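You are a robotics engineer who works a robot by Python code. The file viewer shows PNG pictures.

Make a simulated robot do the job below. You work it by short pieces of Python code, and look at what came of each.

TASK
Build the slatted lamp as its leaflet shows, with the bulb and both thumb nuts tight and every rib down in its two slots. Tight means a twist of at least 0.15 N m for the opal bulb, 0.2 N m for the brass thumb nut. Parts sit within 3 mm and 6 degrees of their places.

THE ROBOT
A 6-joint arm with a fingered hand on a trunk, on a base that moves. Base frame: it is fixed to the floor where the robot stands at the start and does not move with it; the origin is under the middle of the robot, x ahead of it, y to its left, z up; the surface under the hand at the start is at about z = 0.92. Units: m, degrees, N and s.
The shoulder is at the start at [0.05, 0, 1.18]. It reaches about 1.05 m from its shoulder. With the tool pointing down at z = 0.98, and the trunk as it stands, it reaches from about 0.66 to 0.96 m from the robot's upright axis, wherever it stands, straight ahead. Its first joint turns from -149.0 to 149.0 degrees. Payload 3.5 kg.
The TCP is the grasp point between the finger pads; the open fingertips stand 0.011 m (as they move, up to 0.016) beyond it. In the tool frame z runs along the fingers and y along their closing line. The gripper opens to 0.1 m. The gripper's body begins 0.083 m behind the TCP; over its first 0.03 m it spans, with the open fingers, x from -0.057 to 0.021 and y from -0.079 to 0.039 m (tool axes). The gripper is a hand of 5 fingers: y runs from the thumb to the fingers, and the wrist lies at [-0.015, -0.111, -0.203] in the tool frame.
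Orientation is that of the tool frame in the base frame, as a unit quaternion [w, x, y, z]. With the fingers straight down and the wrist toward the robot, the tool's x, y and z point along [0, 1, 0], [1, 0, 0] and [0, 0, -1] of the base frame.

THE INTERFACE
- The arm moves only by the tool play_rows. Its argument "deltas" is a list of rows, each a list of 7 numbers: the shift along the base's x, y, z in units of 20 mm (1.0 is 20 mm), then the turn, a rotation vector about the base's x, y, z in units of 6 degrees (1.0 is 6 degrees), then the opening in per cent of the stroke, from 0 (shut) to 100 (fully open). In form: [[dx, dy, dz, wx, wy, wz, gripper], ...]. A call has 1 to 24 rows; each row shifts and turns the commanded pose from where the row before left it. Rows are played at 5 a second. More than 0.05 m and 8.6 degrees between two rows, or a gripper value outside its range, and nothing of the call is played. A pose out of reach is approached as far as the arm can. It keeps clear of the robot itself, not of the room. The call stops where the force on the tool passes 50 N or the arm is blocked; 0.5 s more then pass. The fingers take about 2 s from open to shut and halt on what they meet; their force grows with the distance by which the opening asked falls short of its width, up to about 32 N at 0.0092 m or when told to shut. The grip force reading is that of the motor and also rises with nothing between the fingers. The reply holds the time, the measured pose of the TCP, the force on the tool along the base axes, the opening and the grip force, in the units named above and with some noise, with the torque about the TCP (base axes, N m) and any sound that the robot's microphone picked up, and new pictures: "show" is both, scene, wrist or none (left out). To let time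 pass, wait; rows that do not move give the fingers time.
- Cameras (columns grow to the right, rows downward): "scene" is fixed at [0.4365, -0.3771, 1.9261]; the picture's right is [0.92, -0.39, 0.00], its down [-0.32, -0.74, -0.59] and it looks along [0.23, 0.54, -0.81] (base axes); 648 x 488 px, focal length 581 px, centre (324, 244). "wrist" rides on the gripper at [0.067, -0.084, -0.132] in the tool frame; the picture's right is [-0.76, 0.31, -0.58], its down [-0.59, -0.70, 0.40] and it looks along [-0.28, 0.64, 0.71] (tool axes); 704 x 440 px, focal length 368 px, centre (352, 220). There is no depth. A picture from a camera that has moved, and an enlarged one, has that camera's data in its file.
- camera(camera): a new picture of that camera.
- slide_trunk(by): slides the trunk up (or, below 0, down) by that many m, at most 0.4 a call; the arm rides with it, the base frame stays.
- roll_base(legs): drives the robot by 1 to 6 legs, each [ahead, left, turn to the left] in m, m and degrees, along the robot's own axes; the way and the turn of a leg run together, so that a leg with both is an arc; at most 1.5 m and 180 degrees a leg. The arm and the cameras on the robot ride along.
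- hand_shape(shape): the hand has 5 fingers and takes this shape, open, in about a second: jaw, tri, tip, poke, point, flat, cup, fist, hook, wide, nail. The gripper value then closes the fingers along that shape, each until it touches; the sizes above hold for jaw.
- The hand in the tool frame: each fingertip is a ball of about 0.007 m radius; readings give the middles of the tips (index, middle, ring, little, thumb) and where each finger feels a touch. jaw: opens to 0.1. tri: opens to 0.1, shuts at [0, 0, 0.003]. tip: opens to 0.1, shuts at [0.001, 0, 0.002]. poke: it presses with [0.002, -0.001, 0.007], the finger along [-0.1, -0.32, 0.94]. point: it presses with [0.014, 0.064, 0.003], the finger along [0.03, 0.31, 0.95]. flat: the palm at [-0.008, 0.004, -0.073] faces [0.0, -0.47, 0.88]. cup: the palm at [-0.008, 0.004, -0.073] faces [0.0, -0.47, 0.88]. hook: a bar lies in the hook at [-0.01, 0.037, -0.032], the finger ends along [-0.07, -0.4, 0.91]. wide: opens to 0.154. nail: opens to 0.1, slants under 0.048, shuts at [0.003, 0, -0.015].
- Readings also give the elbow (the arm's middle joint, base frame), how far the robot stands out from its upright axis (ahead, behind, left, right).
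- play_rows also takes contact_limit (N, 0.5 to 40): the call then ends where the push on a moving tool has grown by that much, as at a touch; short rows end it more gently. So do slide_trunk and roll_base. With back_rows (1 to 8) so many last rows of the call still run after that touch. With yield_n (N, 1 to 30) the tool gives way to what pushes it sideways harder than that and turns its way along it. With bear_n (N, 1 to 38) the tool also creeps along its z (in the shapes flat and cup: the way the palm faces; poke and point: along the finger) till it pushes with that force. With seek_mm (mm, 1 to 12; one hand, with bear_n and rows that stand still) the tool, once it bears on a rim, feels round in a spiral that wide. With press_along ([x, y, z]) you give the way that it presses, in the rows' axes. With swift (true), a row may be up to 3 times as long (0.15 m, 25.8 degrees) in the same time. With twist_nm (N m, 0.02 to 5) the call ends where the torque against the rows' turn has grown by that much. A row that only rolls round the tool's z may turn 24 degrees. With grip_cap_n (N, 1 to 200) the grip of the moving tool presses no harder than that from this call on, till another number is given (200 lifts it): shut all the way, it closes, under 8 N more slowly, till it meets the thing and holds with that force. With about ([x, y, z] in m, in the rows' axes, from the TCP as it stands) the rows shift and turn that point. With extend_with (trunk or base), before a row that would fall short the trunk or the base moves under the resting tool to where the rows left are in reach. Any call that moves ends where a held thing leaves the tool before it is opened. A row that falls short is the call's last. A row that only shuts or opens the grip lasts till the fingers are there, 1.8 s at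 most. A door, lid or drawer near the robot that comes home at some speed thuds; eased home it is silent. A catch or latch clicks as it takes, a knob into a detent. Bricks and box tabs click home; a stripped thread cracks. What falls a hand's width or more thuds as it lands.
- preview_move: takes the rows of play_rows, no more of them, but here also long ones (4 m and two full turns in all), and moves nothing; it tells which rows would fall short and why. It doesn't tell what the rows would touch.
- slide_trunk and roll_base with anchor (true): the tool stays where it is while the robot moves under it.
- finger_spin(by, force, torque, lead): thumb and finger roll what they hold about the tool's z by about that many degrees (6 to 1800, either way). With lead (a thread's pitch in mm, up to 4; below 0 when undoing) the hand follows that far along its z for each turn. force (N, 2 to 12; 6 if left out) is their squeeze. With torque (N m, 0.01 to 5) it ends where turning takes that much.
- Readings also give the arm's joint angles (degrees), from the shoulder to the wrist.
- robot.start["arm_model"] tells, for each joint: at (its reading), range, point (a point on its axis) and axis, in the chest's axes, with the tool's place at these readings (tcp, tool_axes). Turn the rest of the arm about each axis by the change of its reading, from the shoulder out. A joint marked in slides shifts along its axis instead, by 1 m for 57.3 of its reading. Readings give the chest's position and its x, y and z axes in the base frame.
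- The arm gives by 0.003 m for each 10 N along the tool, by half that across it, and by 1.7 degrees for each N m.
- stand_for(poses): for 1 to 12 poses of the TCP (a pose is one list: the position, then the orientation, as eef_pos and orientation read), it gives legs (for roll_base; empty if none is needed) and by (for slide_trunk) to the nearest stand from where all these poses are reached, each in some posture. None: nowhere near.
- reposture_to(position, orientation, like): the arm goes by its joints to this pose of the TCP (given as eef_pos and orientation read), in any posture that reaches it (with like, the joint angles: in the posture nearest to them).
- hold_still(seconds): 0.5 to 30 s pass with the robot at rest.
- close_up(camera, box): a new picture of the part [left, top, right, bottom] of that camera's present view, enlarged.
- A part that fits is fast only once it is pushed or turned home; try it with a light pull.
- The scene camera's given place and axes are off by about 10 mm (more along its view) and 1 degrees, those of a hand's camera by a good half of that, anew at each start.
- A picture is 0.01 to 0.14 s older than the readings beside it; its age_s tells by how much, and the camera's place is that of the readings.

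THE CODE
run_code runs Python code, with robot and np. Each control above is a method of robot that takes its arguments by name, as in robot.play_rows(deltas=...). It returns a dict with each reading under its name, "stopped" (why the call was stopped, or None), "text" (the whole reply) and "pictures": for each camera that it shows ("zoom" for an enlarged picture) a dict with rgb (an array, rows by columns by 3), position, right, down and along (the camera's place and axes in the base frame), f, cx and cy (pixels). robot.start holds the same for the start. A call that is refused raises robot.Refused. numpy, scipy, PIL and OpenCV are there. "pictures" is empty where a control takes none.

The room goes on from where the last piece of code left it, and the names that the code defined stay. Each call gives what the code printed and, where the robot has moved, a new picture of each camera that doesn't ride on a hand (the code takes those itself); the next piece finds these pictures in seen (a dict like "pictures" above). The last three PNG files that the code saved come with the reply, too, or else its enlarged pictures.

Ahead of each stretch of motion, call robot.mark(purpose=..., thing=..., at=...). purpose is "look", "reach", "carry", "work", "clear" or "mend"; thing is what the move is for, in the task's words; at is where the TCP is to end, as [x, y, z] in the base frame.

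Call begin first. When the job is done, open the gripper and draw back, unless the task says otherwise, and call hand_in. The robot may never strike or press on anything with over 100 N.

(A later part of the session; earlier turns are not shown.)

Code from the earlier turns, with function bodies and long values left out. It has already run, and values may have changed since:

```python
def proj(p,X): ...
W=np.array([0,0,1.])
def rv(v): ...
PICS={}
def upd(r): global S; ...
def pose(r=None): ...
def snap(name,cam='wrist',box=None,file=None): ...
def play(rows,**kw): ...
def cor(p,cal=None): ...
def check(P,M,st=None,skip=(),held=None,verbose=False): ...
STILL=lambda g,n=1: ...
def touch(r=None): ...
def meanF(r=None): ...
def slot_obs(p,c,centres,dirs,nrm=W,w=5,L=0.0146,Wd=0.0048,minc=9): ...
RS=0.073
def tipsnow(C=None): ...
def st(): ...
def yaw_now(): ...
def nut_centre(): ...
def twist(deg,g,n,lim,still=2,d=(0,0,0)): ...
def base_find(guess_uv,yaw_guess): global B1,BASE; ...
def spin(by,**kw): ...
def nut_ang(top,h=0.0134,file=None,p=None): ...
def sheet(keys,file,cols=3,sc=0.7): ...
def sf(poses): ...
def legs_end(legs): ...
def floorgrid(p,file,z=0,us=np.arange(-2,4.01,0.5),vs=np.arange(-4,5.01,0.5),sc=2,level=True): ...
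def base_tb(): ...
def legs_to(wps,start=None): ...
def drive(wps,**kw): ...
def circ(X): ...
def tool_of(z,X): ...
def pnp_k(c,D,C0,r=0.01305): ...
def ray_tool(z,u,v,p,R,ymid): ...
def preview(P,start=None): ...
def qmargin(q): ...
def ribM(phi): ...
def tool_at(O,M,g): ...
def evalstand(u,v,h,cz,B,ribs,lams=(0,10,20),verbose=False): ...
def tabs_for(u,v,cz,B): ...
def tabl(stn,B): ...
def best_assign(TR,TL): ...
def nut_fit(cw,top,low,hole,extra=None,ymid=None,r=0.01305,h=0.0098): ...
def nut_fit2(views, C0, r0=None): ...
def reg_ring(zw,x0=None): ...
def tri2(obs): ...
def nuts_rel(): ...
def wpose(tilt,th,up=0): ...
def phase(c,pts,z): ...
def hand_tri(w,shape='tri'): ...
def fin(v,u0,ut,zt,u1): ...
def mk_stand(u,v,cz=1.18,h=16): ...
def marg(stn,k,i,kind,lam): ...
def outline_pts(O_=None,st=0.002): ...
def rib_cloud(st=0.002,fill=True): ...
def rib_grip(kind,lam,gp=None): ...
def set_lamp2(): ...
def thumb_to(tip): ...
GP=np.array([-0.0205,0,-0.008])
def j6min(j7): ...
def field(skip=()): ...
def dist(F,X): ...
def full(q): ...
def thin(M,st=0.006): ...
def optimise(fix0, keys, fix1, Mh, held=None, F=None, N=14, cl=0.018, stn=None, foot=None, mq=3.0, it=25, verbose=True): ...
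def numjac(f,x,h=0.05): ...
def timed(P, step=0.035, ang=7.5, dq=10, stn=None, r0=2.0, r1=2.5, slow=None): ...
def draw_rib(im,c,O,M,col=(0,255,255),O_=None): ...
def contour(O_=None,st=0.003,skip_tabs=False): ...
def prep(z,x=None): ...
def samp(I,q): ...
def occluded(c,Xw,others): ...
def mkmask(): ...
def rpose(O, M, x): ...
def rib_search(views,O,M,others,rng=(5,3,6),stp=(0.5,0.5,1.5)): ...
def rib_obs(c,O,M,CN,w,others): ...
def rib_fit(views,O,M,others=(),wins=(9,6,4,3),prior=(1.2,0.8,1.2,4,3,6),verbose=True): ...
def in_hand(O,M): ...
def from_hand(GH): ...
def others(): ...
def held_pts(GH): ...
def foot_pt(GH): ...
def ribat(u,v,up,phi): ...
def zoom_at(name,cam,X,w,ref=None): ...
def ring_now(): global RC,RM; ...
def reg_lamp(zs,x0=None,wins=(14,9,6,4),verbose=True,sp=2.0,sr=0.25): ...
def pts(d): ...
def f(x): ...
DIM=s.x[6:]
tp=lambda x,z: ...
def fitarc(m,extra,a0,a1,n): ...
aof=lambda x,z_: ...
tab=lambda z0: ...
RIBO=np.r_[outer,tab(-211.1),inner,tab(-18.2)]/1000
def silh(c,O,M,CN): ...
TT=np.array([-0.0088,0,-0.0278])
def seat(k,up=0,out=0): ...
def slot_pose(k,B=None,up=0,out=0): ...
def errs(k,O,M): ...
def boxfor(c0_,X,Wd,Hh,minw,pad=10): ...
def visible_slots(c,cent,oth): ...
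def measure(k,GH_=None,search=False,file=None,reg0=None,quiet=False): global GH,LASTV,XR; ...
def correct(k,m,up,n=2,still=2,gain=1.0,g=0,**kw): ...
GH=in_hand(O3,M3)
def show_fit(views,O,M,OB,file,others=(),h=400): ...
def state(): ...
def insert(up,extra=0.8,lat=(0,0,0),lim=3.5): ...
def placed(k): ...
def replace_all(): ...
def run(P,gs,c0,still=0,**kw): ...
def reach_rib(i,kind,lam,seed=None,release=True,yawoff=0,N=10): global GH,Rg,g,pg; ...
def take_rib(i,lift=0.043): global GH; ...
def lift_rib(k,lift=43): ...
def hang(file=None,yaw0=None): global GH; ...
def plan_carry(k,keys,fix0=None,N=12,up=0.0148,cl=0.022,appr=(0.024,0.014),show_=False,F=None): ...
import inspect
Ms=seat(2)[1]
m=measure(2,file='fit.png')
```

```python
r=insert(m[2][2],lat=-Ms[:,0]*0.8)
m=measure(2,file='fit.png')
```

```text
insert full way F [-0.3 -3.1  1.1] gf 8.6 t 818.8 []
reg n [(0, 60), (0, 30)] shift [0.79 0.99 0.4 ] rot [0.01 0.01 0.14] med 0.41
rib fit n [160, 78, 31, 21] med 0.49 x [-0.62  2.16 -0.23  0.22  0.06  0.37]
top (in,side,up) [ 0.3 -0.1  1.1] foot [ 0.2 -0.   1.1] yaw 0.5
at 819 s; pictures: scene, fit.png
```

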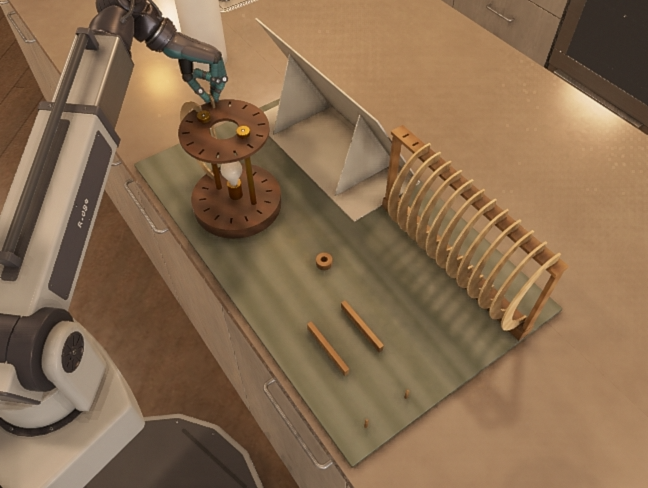

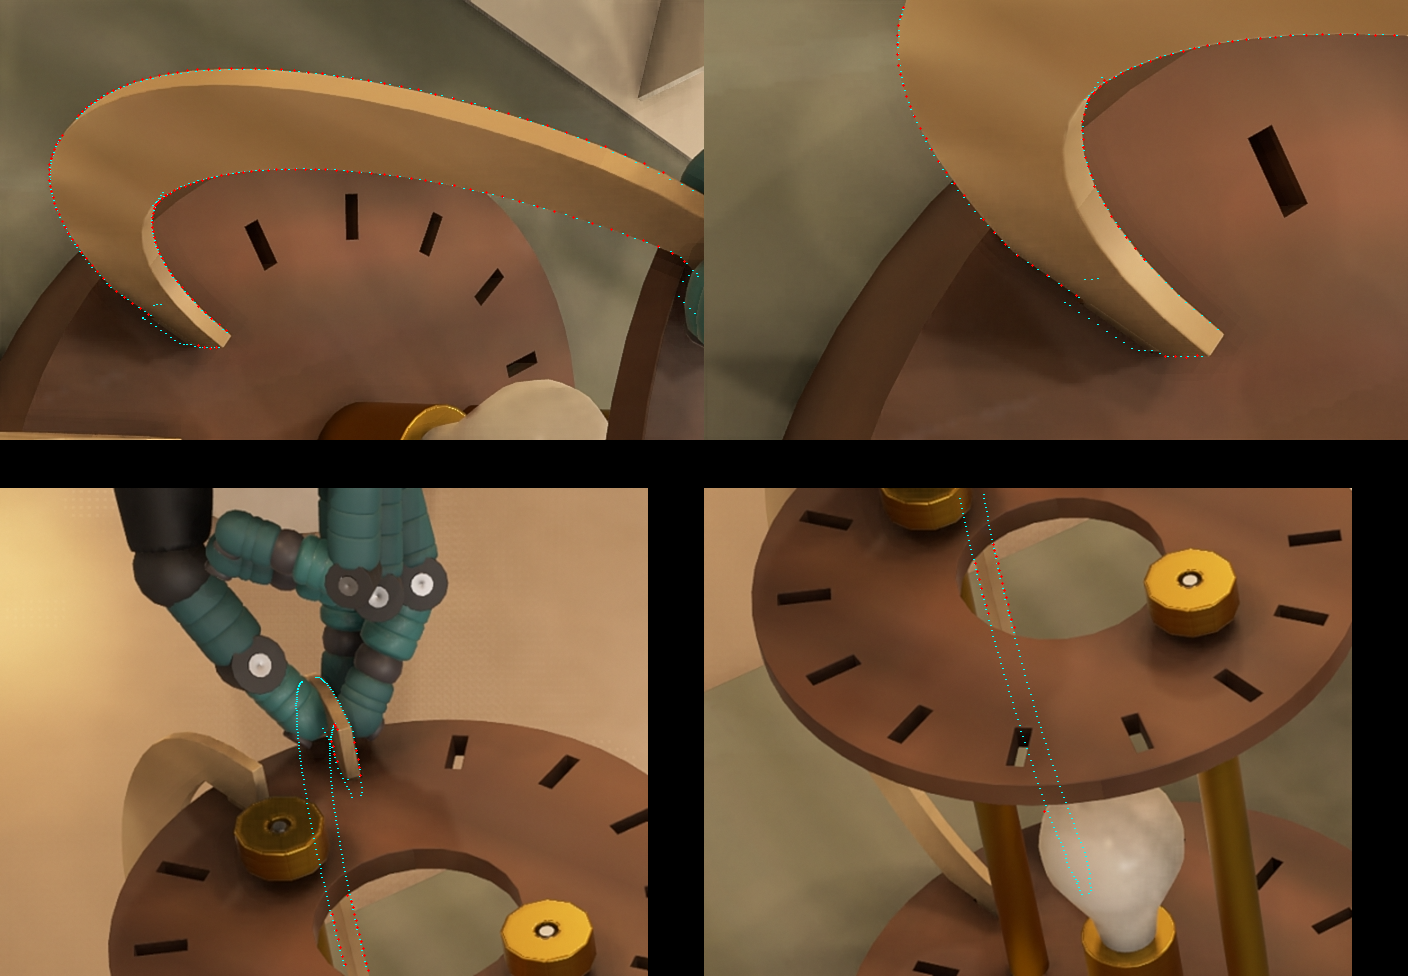

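```python
r=play([[0,-0.03,-0.06,0,0,0,0]]+STILL(0,2),contact_limit=4);print(r['stopped'],meanF())
m=measure(2,quiet=True,file='fit.png')
print(marg(state() if False else None,1,3,'A',20) if False else '')
```

```text
None [-0.1572 -0.3957  1.44  ]
top (in,side,up) [0.5 0.2 0.4] foot [ 0.2 -0.   0.4] yaw -3.3

at 820 s; pictures: scene, fit.png
```

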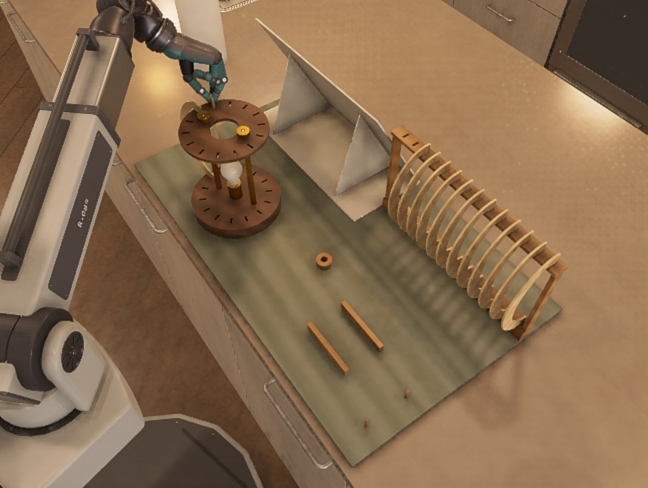

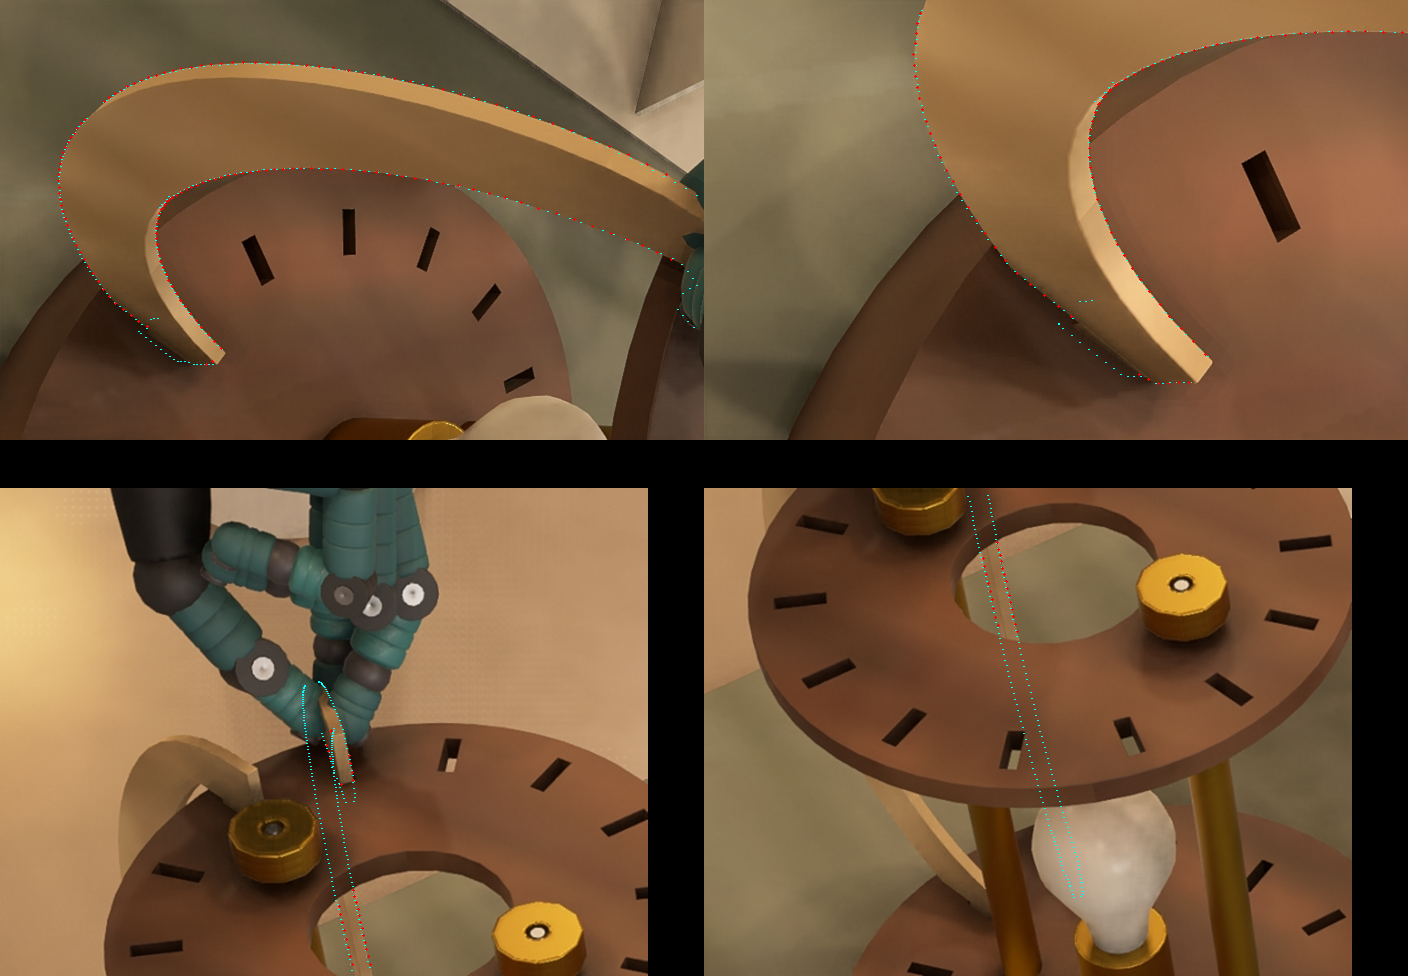

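```python
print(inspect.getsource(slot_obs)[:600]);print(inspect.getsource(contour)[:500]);print(DIM);print((RIBO*1000).round(1).tolist());print(GP,RS)
cs0=cor(PICS['s0']);O3,M3=seat(3);e=outline_pts(st=0.004);Xr=O3+np.c_[e[:,0],0*e[:,0],e[:,1]]@M3.T;vs_=~occluded(cs0,Xr,[])
views=[prep(snap(nm,cam='scene',box=boxfor(cs0,Xr[vs_&mm],648,488,96,8))) for nm,mm in (('_s1',e[:,1]>-0.11),('_s2',e[:,1]<=-0.11))]
O3,M3,OB=rib_fit(views,O3,M3,[],wins=(12,8,5,4));errs(3,O3,M3);show_fit(views,O3,M3,OB,'fit.png',h=400)
```

```text
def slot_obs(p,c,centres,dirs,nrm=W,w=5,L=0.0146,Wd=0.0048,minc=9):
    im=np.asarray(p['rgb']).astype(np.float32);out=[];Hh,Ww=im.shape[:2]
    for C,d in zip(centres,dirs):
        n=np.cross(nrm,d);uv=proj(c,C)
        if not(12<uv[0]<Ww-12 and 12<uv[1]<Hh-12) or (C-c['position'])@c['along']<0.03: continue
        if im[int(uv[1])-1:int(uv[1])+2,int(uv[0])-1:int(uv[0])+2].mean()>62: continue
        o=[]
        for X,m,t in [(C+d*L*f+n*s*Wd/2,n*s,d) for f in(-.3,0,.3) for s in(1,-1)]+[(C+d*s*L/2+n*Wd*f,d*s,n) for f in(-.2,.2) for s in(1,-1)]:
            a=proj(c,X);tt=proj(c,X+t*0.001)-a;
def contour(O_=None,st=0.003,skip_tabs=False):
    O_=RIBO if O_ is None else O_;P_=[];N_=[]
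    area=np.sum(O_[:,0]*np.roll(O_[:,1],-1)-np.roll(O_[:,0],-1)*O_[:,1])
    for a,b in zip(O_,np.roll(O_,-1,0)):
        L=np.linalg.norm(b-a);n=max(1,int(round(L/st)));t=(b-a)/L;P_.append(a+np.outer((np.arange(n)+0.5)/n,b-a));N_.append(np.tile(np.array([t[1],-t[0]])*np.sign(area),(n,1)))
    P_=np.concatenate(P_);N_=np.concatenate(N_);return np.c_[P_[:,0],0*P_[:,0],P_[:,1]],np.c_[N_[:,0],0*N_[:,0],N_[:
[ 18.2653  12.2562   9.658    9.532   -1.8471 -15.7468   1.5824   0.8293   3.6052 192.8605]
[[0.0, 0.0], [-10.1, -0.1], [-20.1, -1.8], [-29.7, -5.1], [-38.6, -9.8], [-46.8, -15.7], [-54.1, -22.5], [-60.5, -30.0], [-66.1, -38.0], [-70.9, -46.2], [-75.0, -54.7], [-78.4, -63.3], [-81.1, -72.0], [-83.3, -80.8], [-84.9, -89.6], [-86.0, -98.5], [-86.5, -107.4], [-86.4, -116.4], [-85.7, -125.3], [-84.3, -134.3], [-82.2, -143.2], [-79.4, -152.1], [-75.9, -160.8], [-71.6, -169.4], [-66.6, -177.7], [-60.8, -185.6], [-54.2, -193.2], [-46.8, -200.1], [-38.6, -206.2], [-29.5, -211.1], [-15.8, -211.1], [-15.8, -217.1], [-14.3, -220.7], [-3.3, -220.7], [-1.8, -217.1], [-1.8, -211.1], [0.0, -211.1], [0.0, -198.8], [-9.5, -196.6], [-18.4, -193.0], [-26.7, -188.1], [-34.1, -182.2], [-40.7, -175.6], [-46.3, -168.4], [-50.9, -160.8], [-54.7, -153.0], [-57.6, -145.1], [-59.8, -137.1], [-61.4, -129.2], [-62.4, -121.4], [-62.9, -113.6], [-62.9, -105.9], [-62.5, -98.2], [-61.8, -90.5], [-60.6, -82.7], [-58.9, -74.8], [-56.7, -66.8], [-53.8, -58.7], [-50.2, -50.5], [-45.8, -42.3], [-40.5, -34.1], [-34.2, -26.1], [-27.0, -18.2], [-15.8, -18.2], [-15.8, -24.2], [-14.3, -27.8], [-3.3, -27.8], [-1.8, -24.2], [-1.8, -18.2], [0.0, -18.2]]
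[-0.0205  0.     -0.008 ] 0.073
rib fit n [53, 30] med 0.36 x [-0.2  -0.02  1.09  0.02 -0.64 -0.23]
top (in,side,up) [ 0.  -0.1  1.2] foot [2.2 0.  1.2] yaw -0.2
at 820 s; pictures: fit.png
```

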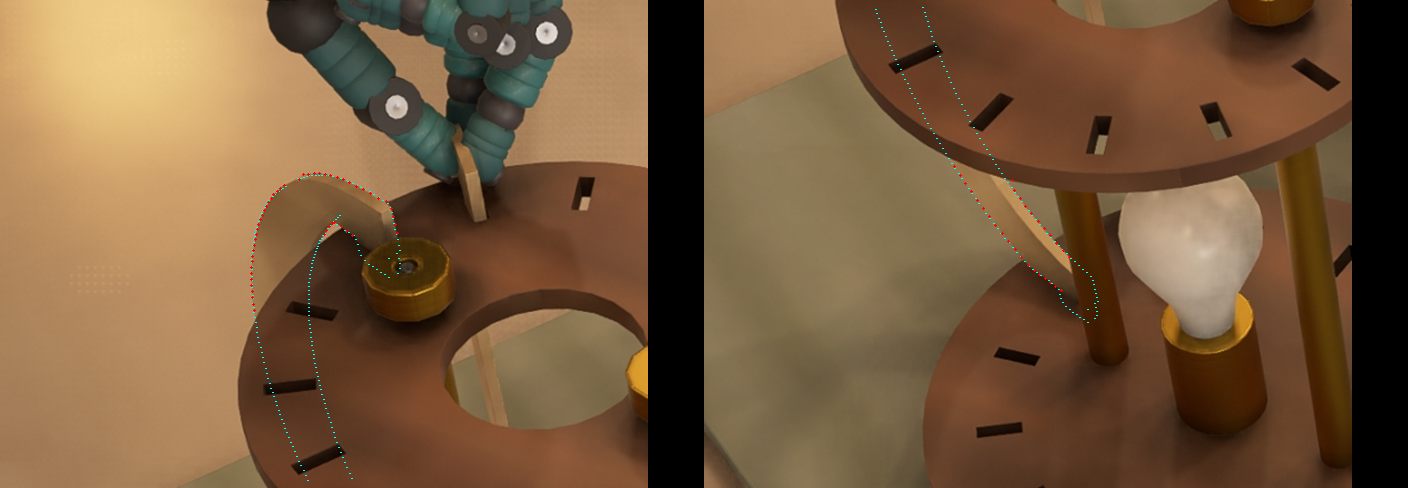

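```python
def release(k):
    p,R=pose();robot.mark(purpose='clear',thing='rib',at=list(map(float,p+W*0.02)))
    r=play(STILL(14,1));ft=np.array(S['fingertips'])
    if min(ft[0,1],ft[1,1],-ft[4,1])<0.0105: r=play(STILL(14,2));ft=np.array(S['fingertips'])
    print('open',ft[[0,1,4],1]*1000)
release(2)
m=measure(2,quiet=True,file='fit.png')
stn=[S['robot x, y, heading'][0],S['robot x, y, heading'][1],S['robot x, y, heading'][2],S['chest position'][2]]
for lam in (10,15,20,25): print(lam,np.round(marg(stn,1,3,'A',lam),1),np.round(marg(stn,0,4,'A',lam),1))
```

```text
open [ 14.   13.8 -14.7]
top (in,side,up) [0.2 0.5 0.4] foot [ 0.1 -0.   0.4] yaw -3.2
10 [-8.2  8.9] [-8.3 -3. ]
15 [-2.6  5.6] [-2.7 -6.3]
20 [3.2 2.5] [ 3.  -9.6]
25 [ 9.  -0.5] [  8.8 -12.7]
at 821 s; pictures: scene, fit.png
```

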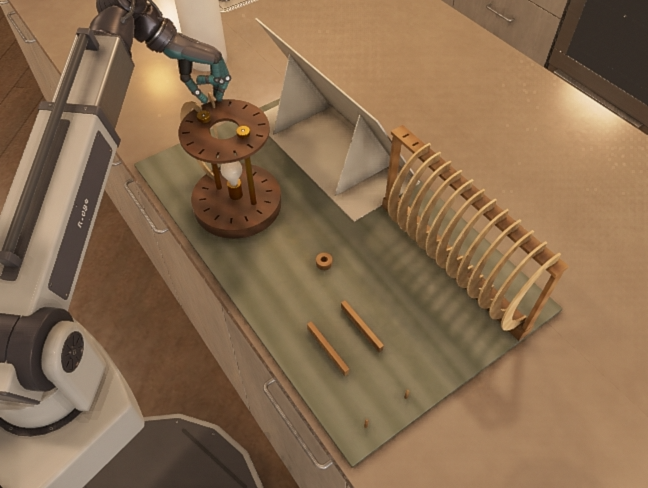

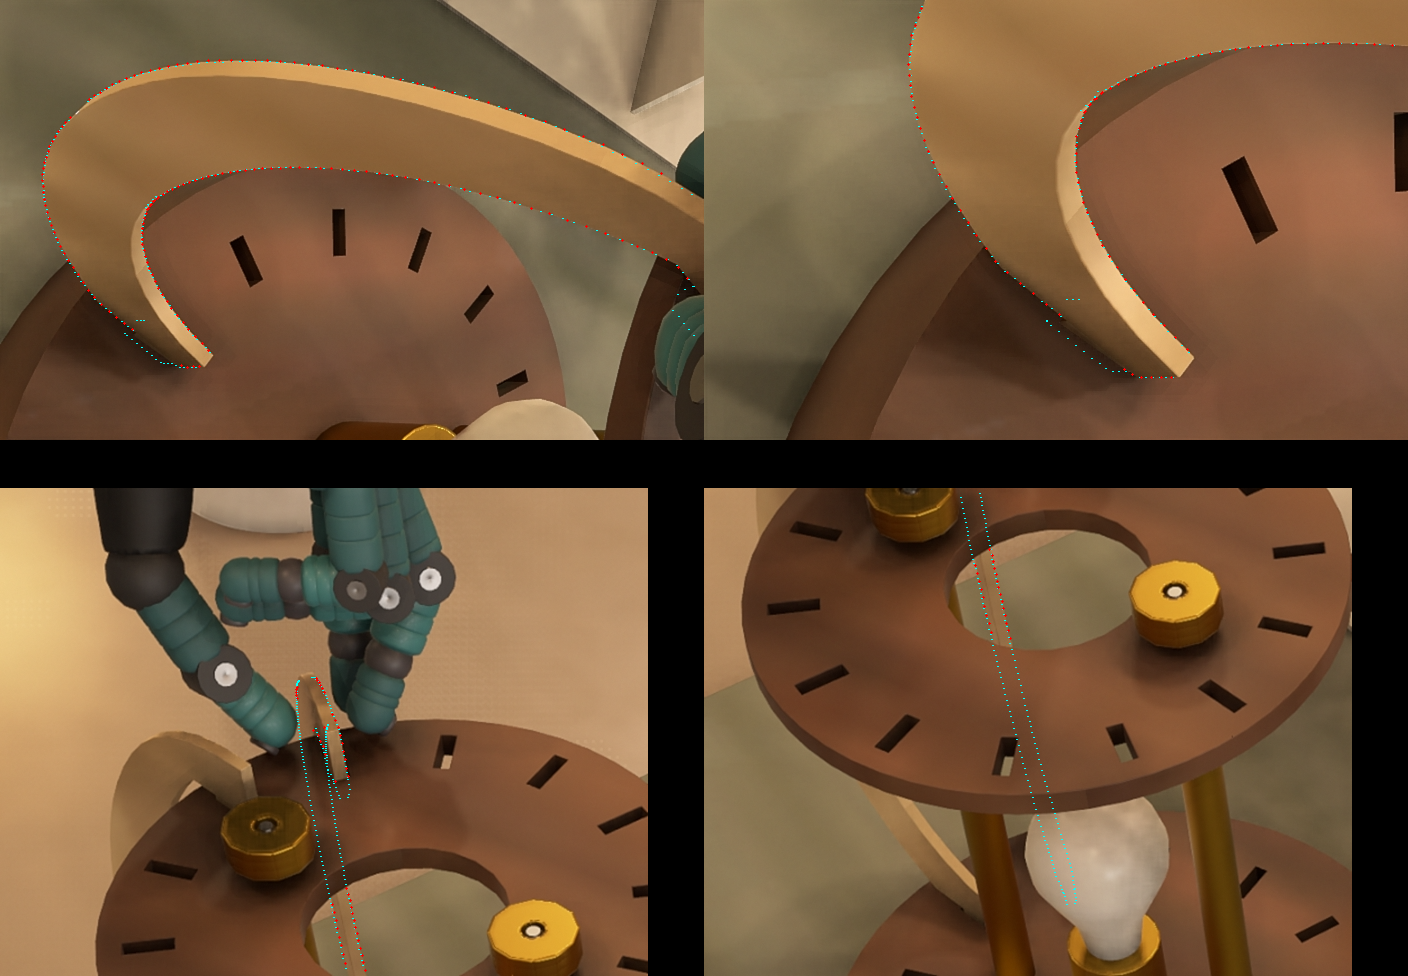

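```python
robot.mark(purpose='mend',thing='rib',at=list(map(float,pose()[0])))
Ms=seat(2)[1];print(Ms[:,1])
r=play([list(map(float,np.r_[-Ms[:,1]*0.8/20,0,0,0,0]))]+STILL(0,3),grip_cap_n=8);print(r['grip_force'],meanF())
m=measure(2,quiet=True,file='fit.png')
```

```text
[ 1.     -0.0029  0.0012]
8.2 [ 1.4571 -0.2639  6.79  ]
top (in,side,up) [0.2 0.2 0.5] foot [ 0.2 -0.1  0.5] yaw -3.5
at 823 s; pictures: scene, fit.png
```

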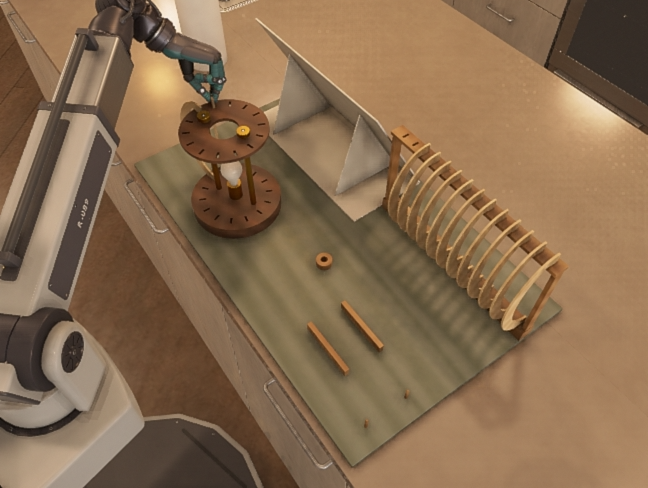

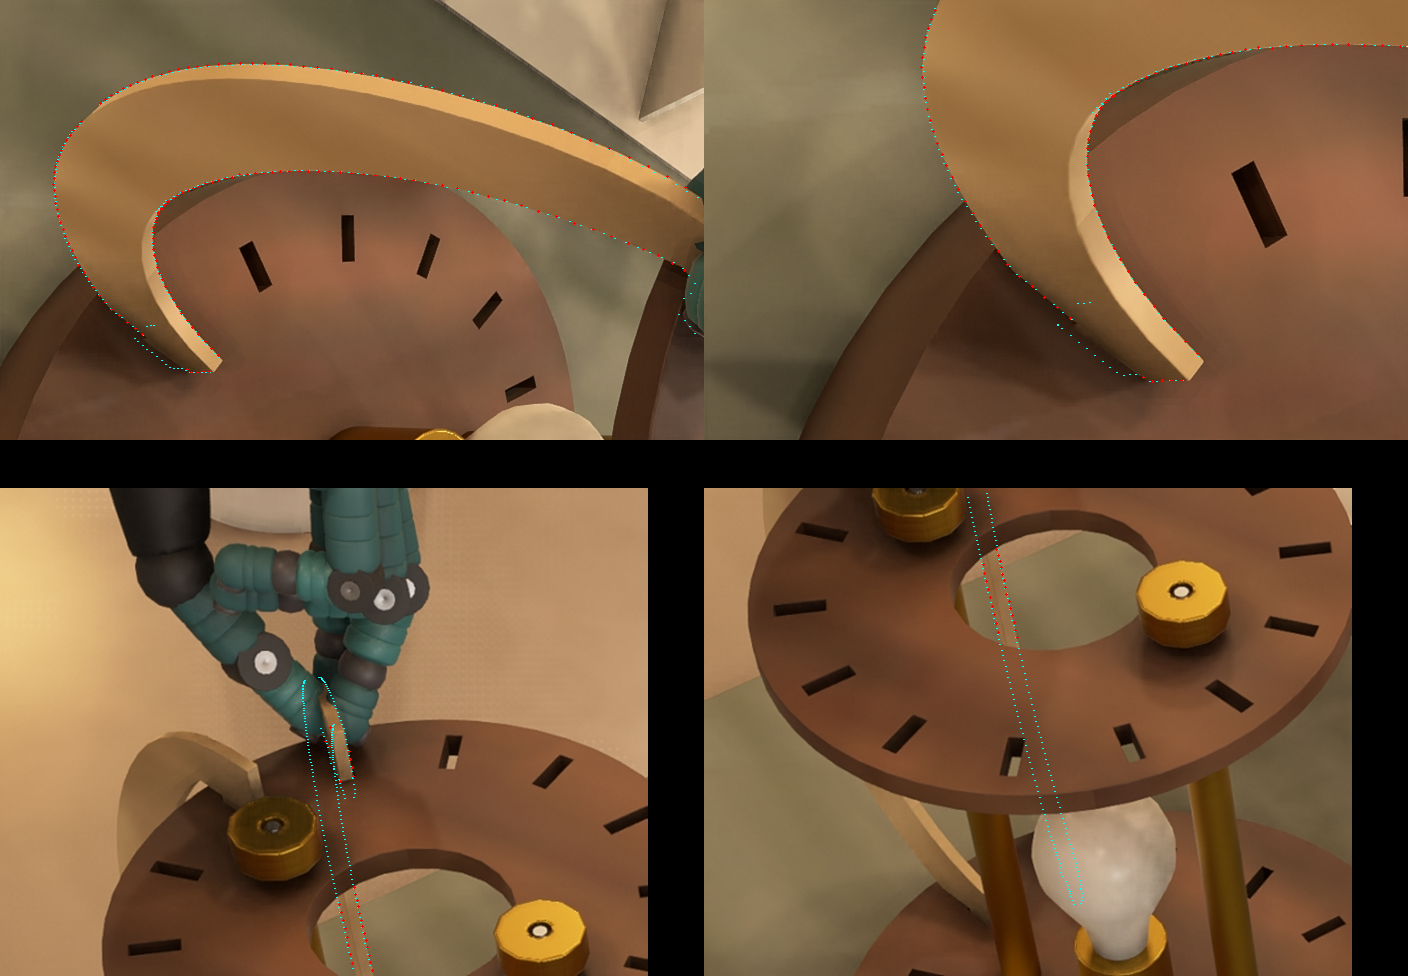

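```python
print(np.array(S['fingertips'])[[0,1,4]]*1000,S['touch'],S['ft_torque'])
def square(k,m,up=0.0,gain=1.0,extra=(0,0,0)):
    O,M=m[:2];ax=O+M@TT;pr=m[5];a=-m[4]*gain;d=ax+rv([0,0,a])@(pr-ax)-pr+W*up+np.array(extra)
    r=play([list(map(float,np.r_[d/0.02,0,0,a/6,0]))]+STILL(0,2),contact_limit=None) if False else play([list(map(float,np.r_[d/0.02,0,0,a/6,0]))]+STILL(0,2))
    print('square',(d*1000).round(1),round(a,1),meanF().round(1));return r
square(2,m,up=0.0012,extra=(0.0004,0,0))
m=measure(2,quiet=True,file='fit.png');print(np.array(S['fingertips'])[[0,1,4]]*1000)
```

```text
Traceback (most recent call last):
  File "code258", line 1, in <module>
    print(np.array(S['fingertips'])[[0,1,4]]*1000,S['touch'],S['ft_torque'])
                                                  ~^^^^^^^^^
KeyError: 'touch'
at 823 s; pictures: none, as the robot has not moved
```

```python
print(np.array(S['fingertips'])[[0,1,4]]*1000,touch(),S['ft_torque'])
def square(k,m,up=0.0,gain=1.0,extra=(0,0,0)):
    O,M=m[:2];ax=O+M@TT;pr=m[5];a=-m[4]*gain;d=ax+rv([0,0,a])@(pr-ax)-pr+W*up+np.array(extra)
    r=play([list(map(float,np.r_[d/0.02,0,0,a/6,0]))]+STILL(0,2))
    print('square',(d*1000).round(1),round(a,1),meanF().round(1));return r
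square(2,m,up=0.0012,extra=(0.0004,0,0))
m=measure(2,quiet=True,file='fit.png');print(np.array(S['fingertips'])[[0,1,4]]*1000)
```

```text
['mean force: [1.48, 0.05, 6.79]', 'ft_torque: [-0.25, -0.3, 0.08]', 'fingertips: [[0.0078, 0.0065, 0.0026], [-0.0092, 0.0053, 0.0052], [-0.0236, -0.0185, -0.0455], [-0.0314, -0.0177, -0.0536], [0.0005, -0.0033, 0.0021]]']
[[ 7.8  6.5  2.6]
 [-9.2  5.3  5.2]
 [ 0.5 -3.3  2.1]] None [-0.25, -0.3, 0.08]
square [-0.5 -0.1  1.2] 3.5 [ 0.4 -0.8  1.4]
top (in,side,up) [0.4 0.2 0.4] foot [-0.  -0.   0.4] yaw -3.4
[[ 7.6  5.9  1.8]
 [-8.4  3.5  4.1]
 [ 0.5 -3.3  2.1]]
at 824 s; pictures: scene, fit.png
```

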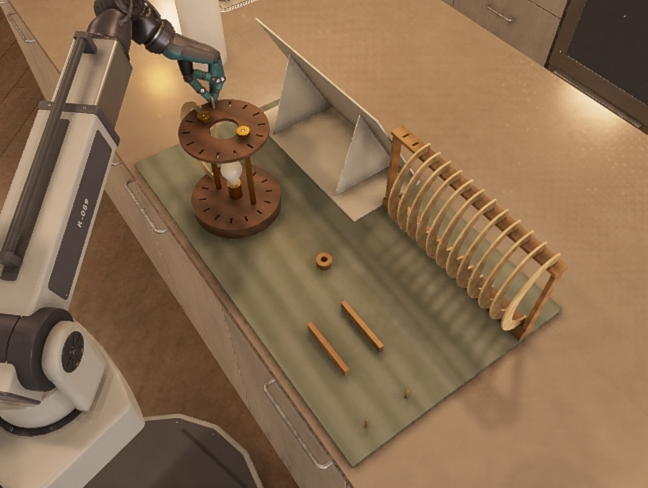

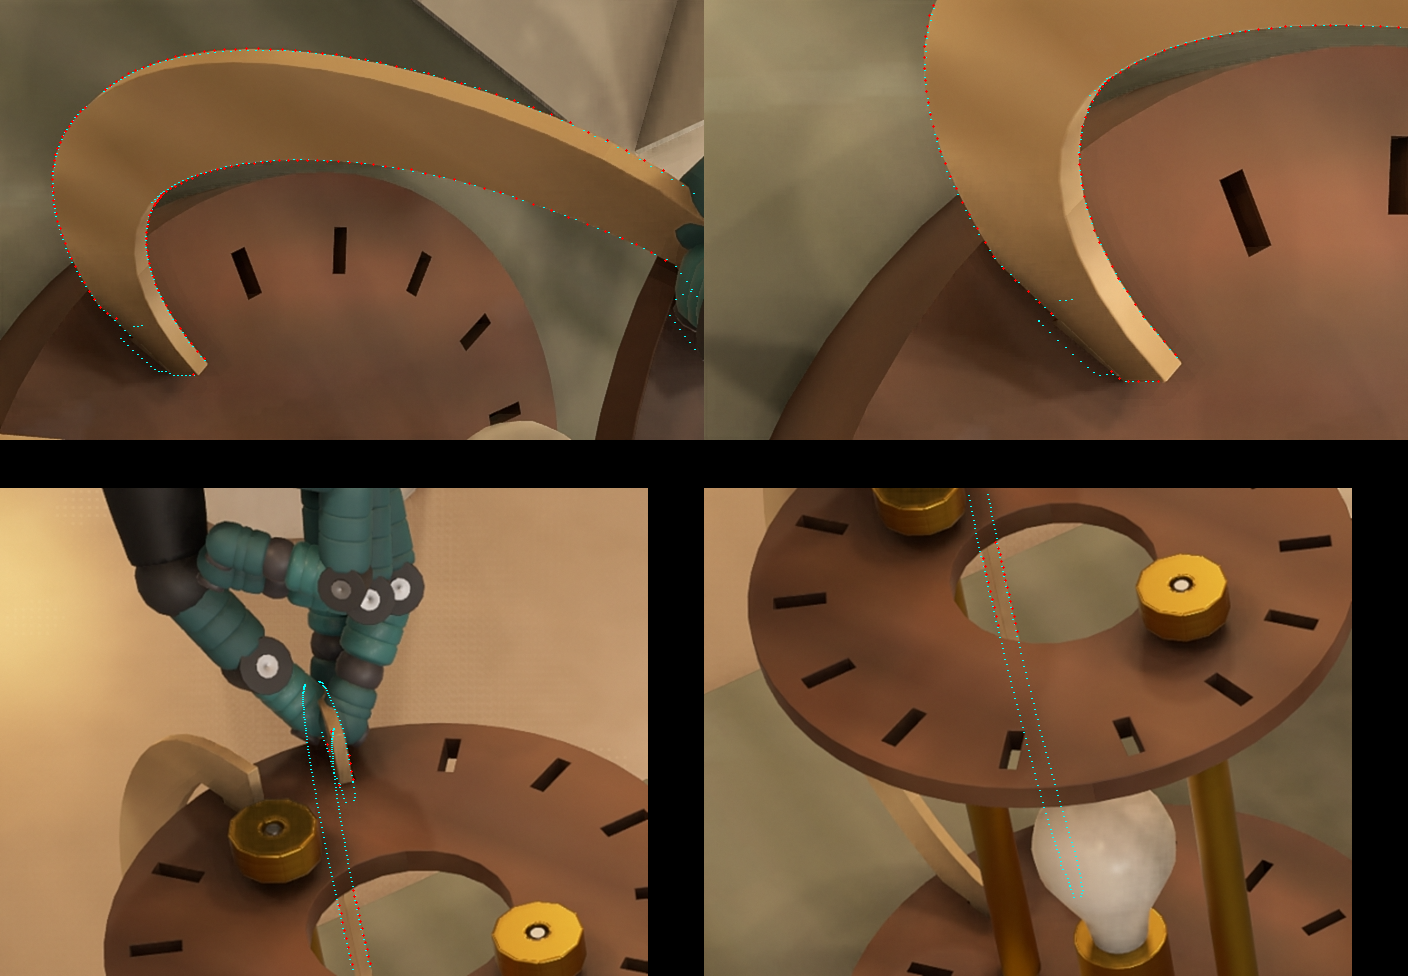

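```python
print(S['text'])
cw=cor(snap('_w'));p,R=pose();uv=proj(cw,p)
z1=robot.close_up(camera='wrist',box=[int(uv[0]-90),int(uv[1]-60),int(uv[0]+90),int(uv[1]+52)])
cs0=cor(PICS['s0']);uv=proj(cs0,p)
z2=robot.close_up(camera='scene',box=[int(uv[0]-32),int(uv[1]-26),int(uv[0]+32),int(uv[1]+22)])
```

```text
time: 824.1
eef_pos: [0.5884, 0.5816, 1.1662]
orientation: [0.132, 0.672, 0.719, -0.115]
contact_force: [0.7, -0.7, 0.5]
mean force: [0.51, -0.67, 1.38]
ft_torque: [0.01, 0.02, 0.02]
width: 0.0
grip_force: 8.3
shape: tri
fingertips: [[0.0076, 0.0059, 0.0018], [-0.0084, 0.0035, 0.0041], [-0.0231, -0.019, -0.0553], [-0.0302, -0.0167, -0.0621], [0.0005, -0.0033, 0.0021]]
touch: [[0.0074, 0.0049, 0.0022], [-0.0093, 0.0023, 0.0043], -, -, [-0.0001, -0.0002, 0.0021]]
joint angles: [-32.1, 104.7, 0.0, 6.6, -41.4, -94.6, 42.2]
elbow: [0.4234, 0.5448, 1.3353]
joints allow a turn about the tool's z of: [40.0, -90.0]
trunk travel left (down, up): [-0.705, 0.005]
robot x, y, heading: [0.1431, 0.1042, 28.2]
stands out: [0.67, 0.339, 0.377, 0.31]
chest position: [0.1401, 0.1086, 1.2093]
chest axes: [[0.8828, 0.4698, 0.0007], [-0.4698, 0.8828, -0.0012], [-0.0012, 0.0007, 1.0]]
stops so far: 2, the hardest at 62 N
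at 824 s; pictures: 1353_zoom.png, 1354_zoom.png
```

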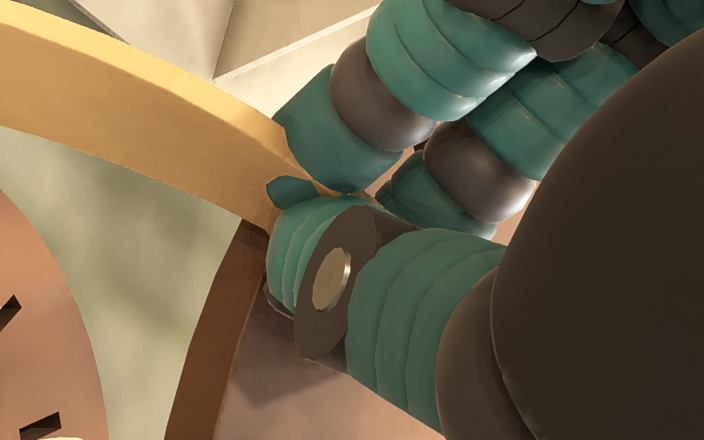

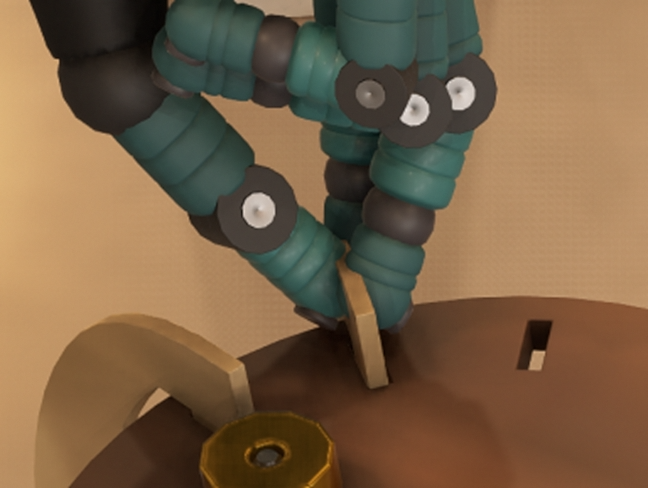

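```python
release(2)
print(meanF() if 'mean force' in S else S['contact_force'])
m=measure(2,quiet=True,file='fit.png')
```

```text
open [ 13.1  14.3 -13.8]
[0.1057 0.1102 0.45  ]
top (in,side,up) [0.4 0.2 0.4] foot [ 0.1 -0.1  0.4] yaw -3.1
at 826 s; pictures: scene, fit.png
```

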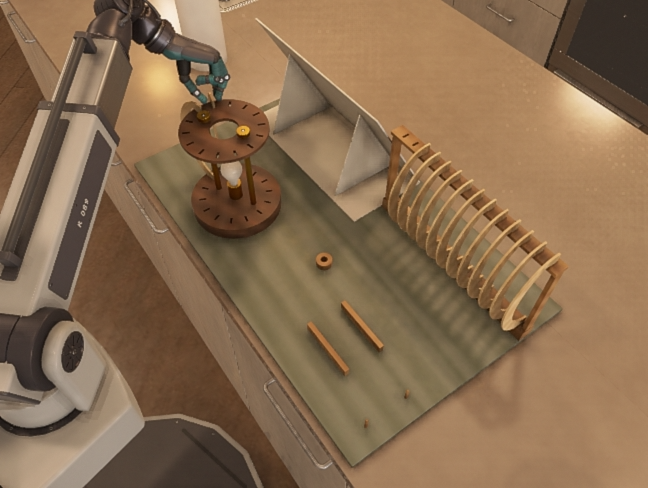

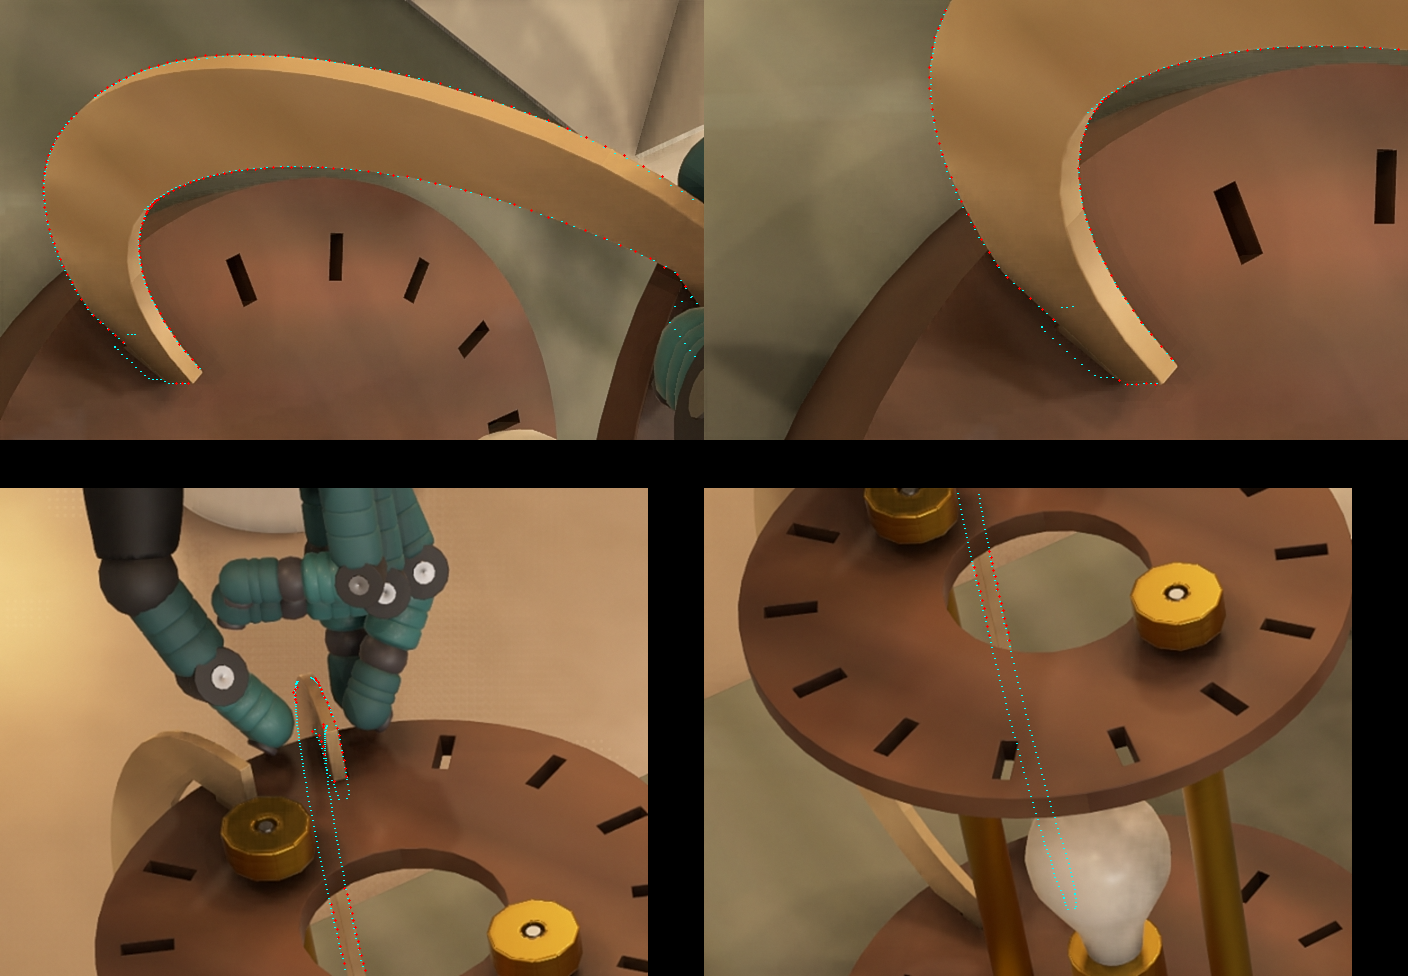

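```python
O,M=m[:2];ft=np.array(S['fingertips'])[[0,1,4]];print(((GH[0]+ft@GH[1].T)*1000).round(1))
Os,Ms=seat(2);p,R=pose()
for out,dn in ((0.012,0.004),(0.018,0.008)):
    d=-Ms[:,0]*out-W*dn;X=(m[5]+d+ft@(M@GH[1]).T-O)@M;print((X*1000).round(1))
    Qs,Cl=check([(p+d,R)],hand_tri(0.014));print(qmargin(Qs[0]),Cl)
```

```text
[[-32.3   9.9 -12.2]
 [-15.9  13.1  -6.1]
 [-22.  -15.9  -8. ]]
[[-44.2   9.3 -16.2]
 [-27.9  12.5 -10.1]
 [-33.9 -16.6 -12. ]]
n 1 qmin [-32.6 104.1   7.  -41.6 -94.5  43. ] qmax [-32.6 104.1   7.  -41.6 -94.5  43. ] dq 0 clear (0.0005, 'ring', 'f12') at 0
20.482375784062867 [(0.0005, 'ring', 'f12')]
[[-50.2   8.9 -20.2]
 [-33.9  12.2 -14.1]
 [-39.9 -16.9 -16. ]]
n 1 qmin [-32.9 103.6   7.2 -41.6 -94.3  43.5] qmax [-32.9 103.6   7.2 -41.6 -94.3  43.5] dq 0 clear (0.0025, 'ring', 'f12') at 0
20.662839915903447 [(0.0025, 'ring', 'f12')]
at 826 s; pictures: none, as the robot has not moved
```

```python
d=-Ms[:,0]*0.012-W*0.002-Ms[:,1]*0.0017
robot.mark(purpose='mend',thing='rib',at=list(map(float,pose()[0]+d)))
GH0=GH;O_s,M_s=m[:2]
r=play([list(map(float,np.r_[d/3/0.02,0,0,0,14]))]*3+STILL(14,2),contact_limit=2.5);print(r['stopped'],meanF())
m=measure(2,GH_=in_hand(*seat(2)),quiet=True,file='fit.png');ft=np.array(S['fingertips'])[[0,1,4]];print(((GH[0]+ft@GH[1].T)*1000).round(1))
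```

```text
None [0.2351 0.2356 0.04  ]
top (in,side,up) [-0.3  0.2  0.6] foot [ 0.1 -0.1  0.6] yaw -3.2
[[-41.9   8.8 -15.3]
 [-25.5  12.   -9.2]
 [-31.6 -17.1 -11.1]]
at 827 s; pictures: scene, fit.png
```

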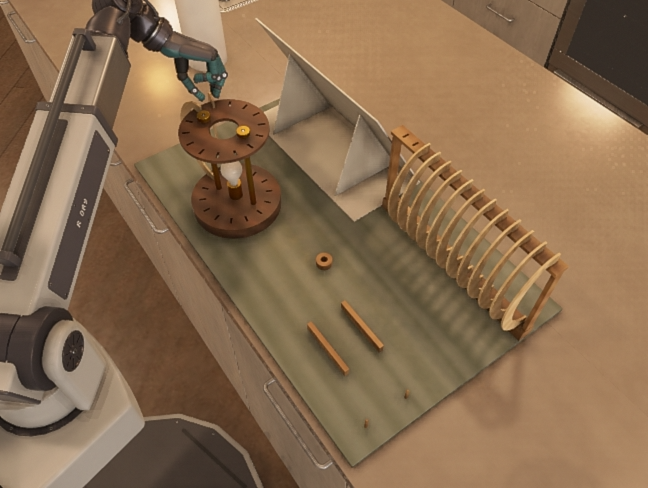

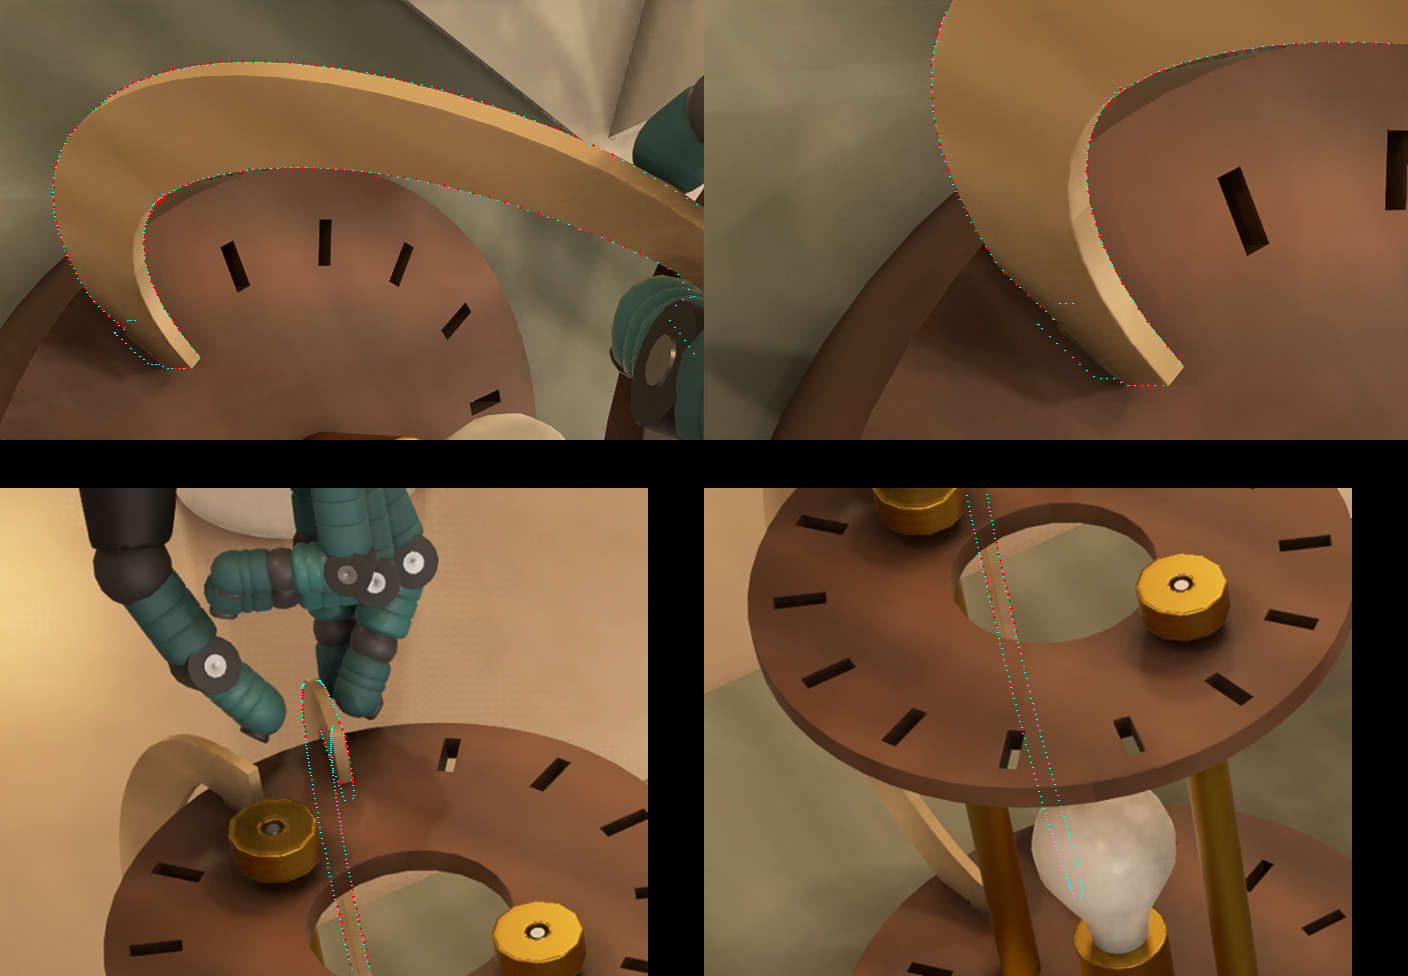

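```python
d=-Ms[:,1]*0.0018
r=play([list(map(float,np.r_[d/2/0.02,0,0,0,14]))]*2+STILL(14,2),contact_limit=2.0);print(r['stopped'],meanF(),[l for l in r['text'].split('\n') if l.startswith('touch')])
m=measure(2,GH_=in_hand(*seat(2)),quiet=True,file='fit.png');ft=np.array(S['fingertips'])[[0,1,4]];print(((GH[0]+ft@GH[1].T)*1000).round(1))
```

```text
None [ 0.0835 -0.1817  0.03  ] []
top (in,side,up) [-0.4 -0.1  0.6] foot [0.2 0.3 0.6] yaw -0.5
[[-43.    7.1 -16.5]
 [-26.4   9.6 -10.4]
 [-33.8 -19.1 -12.2]]
at 828 s; pictures: scene, fit.png
```

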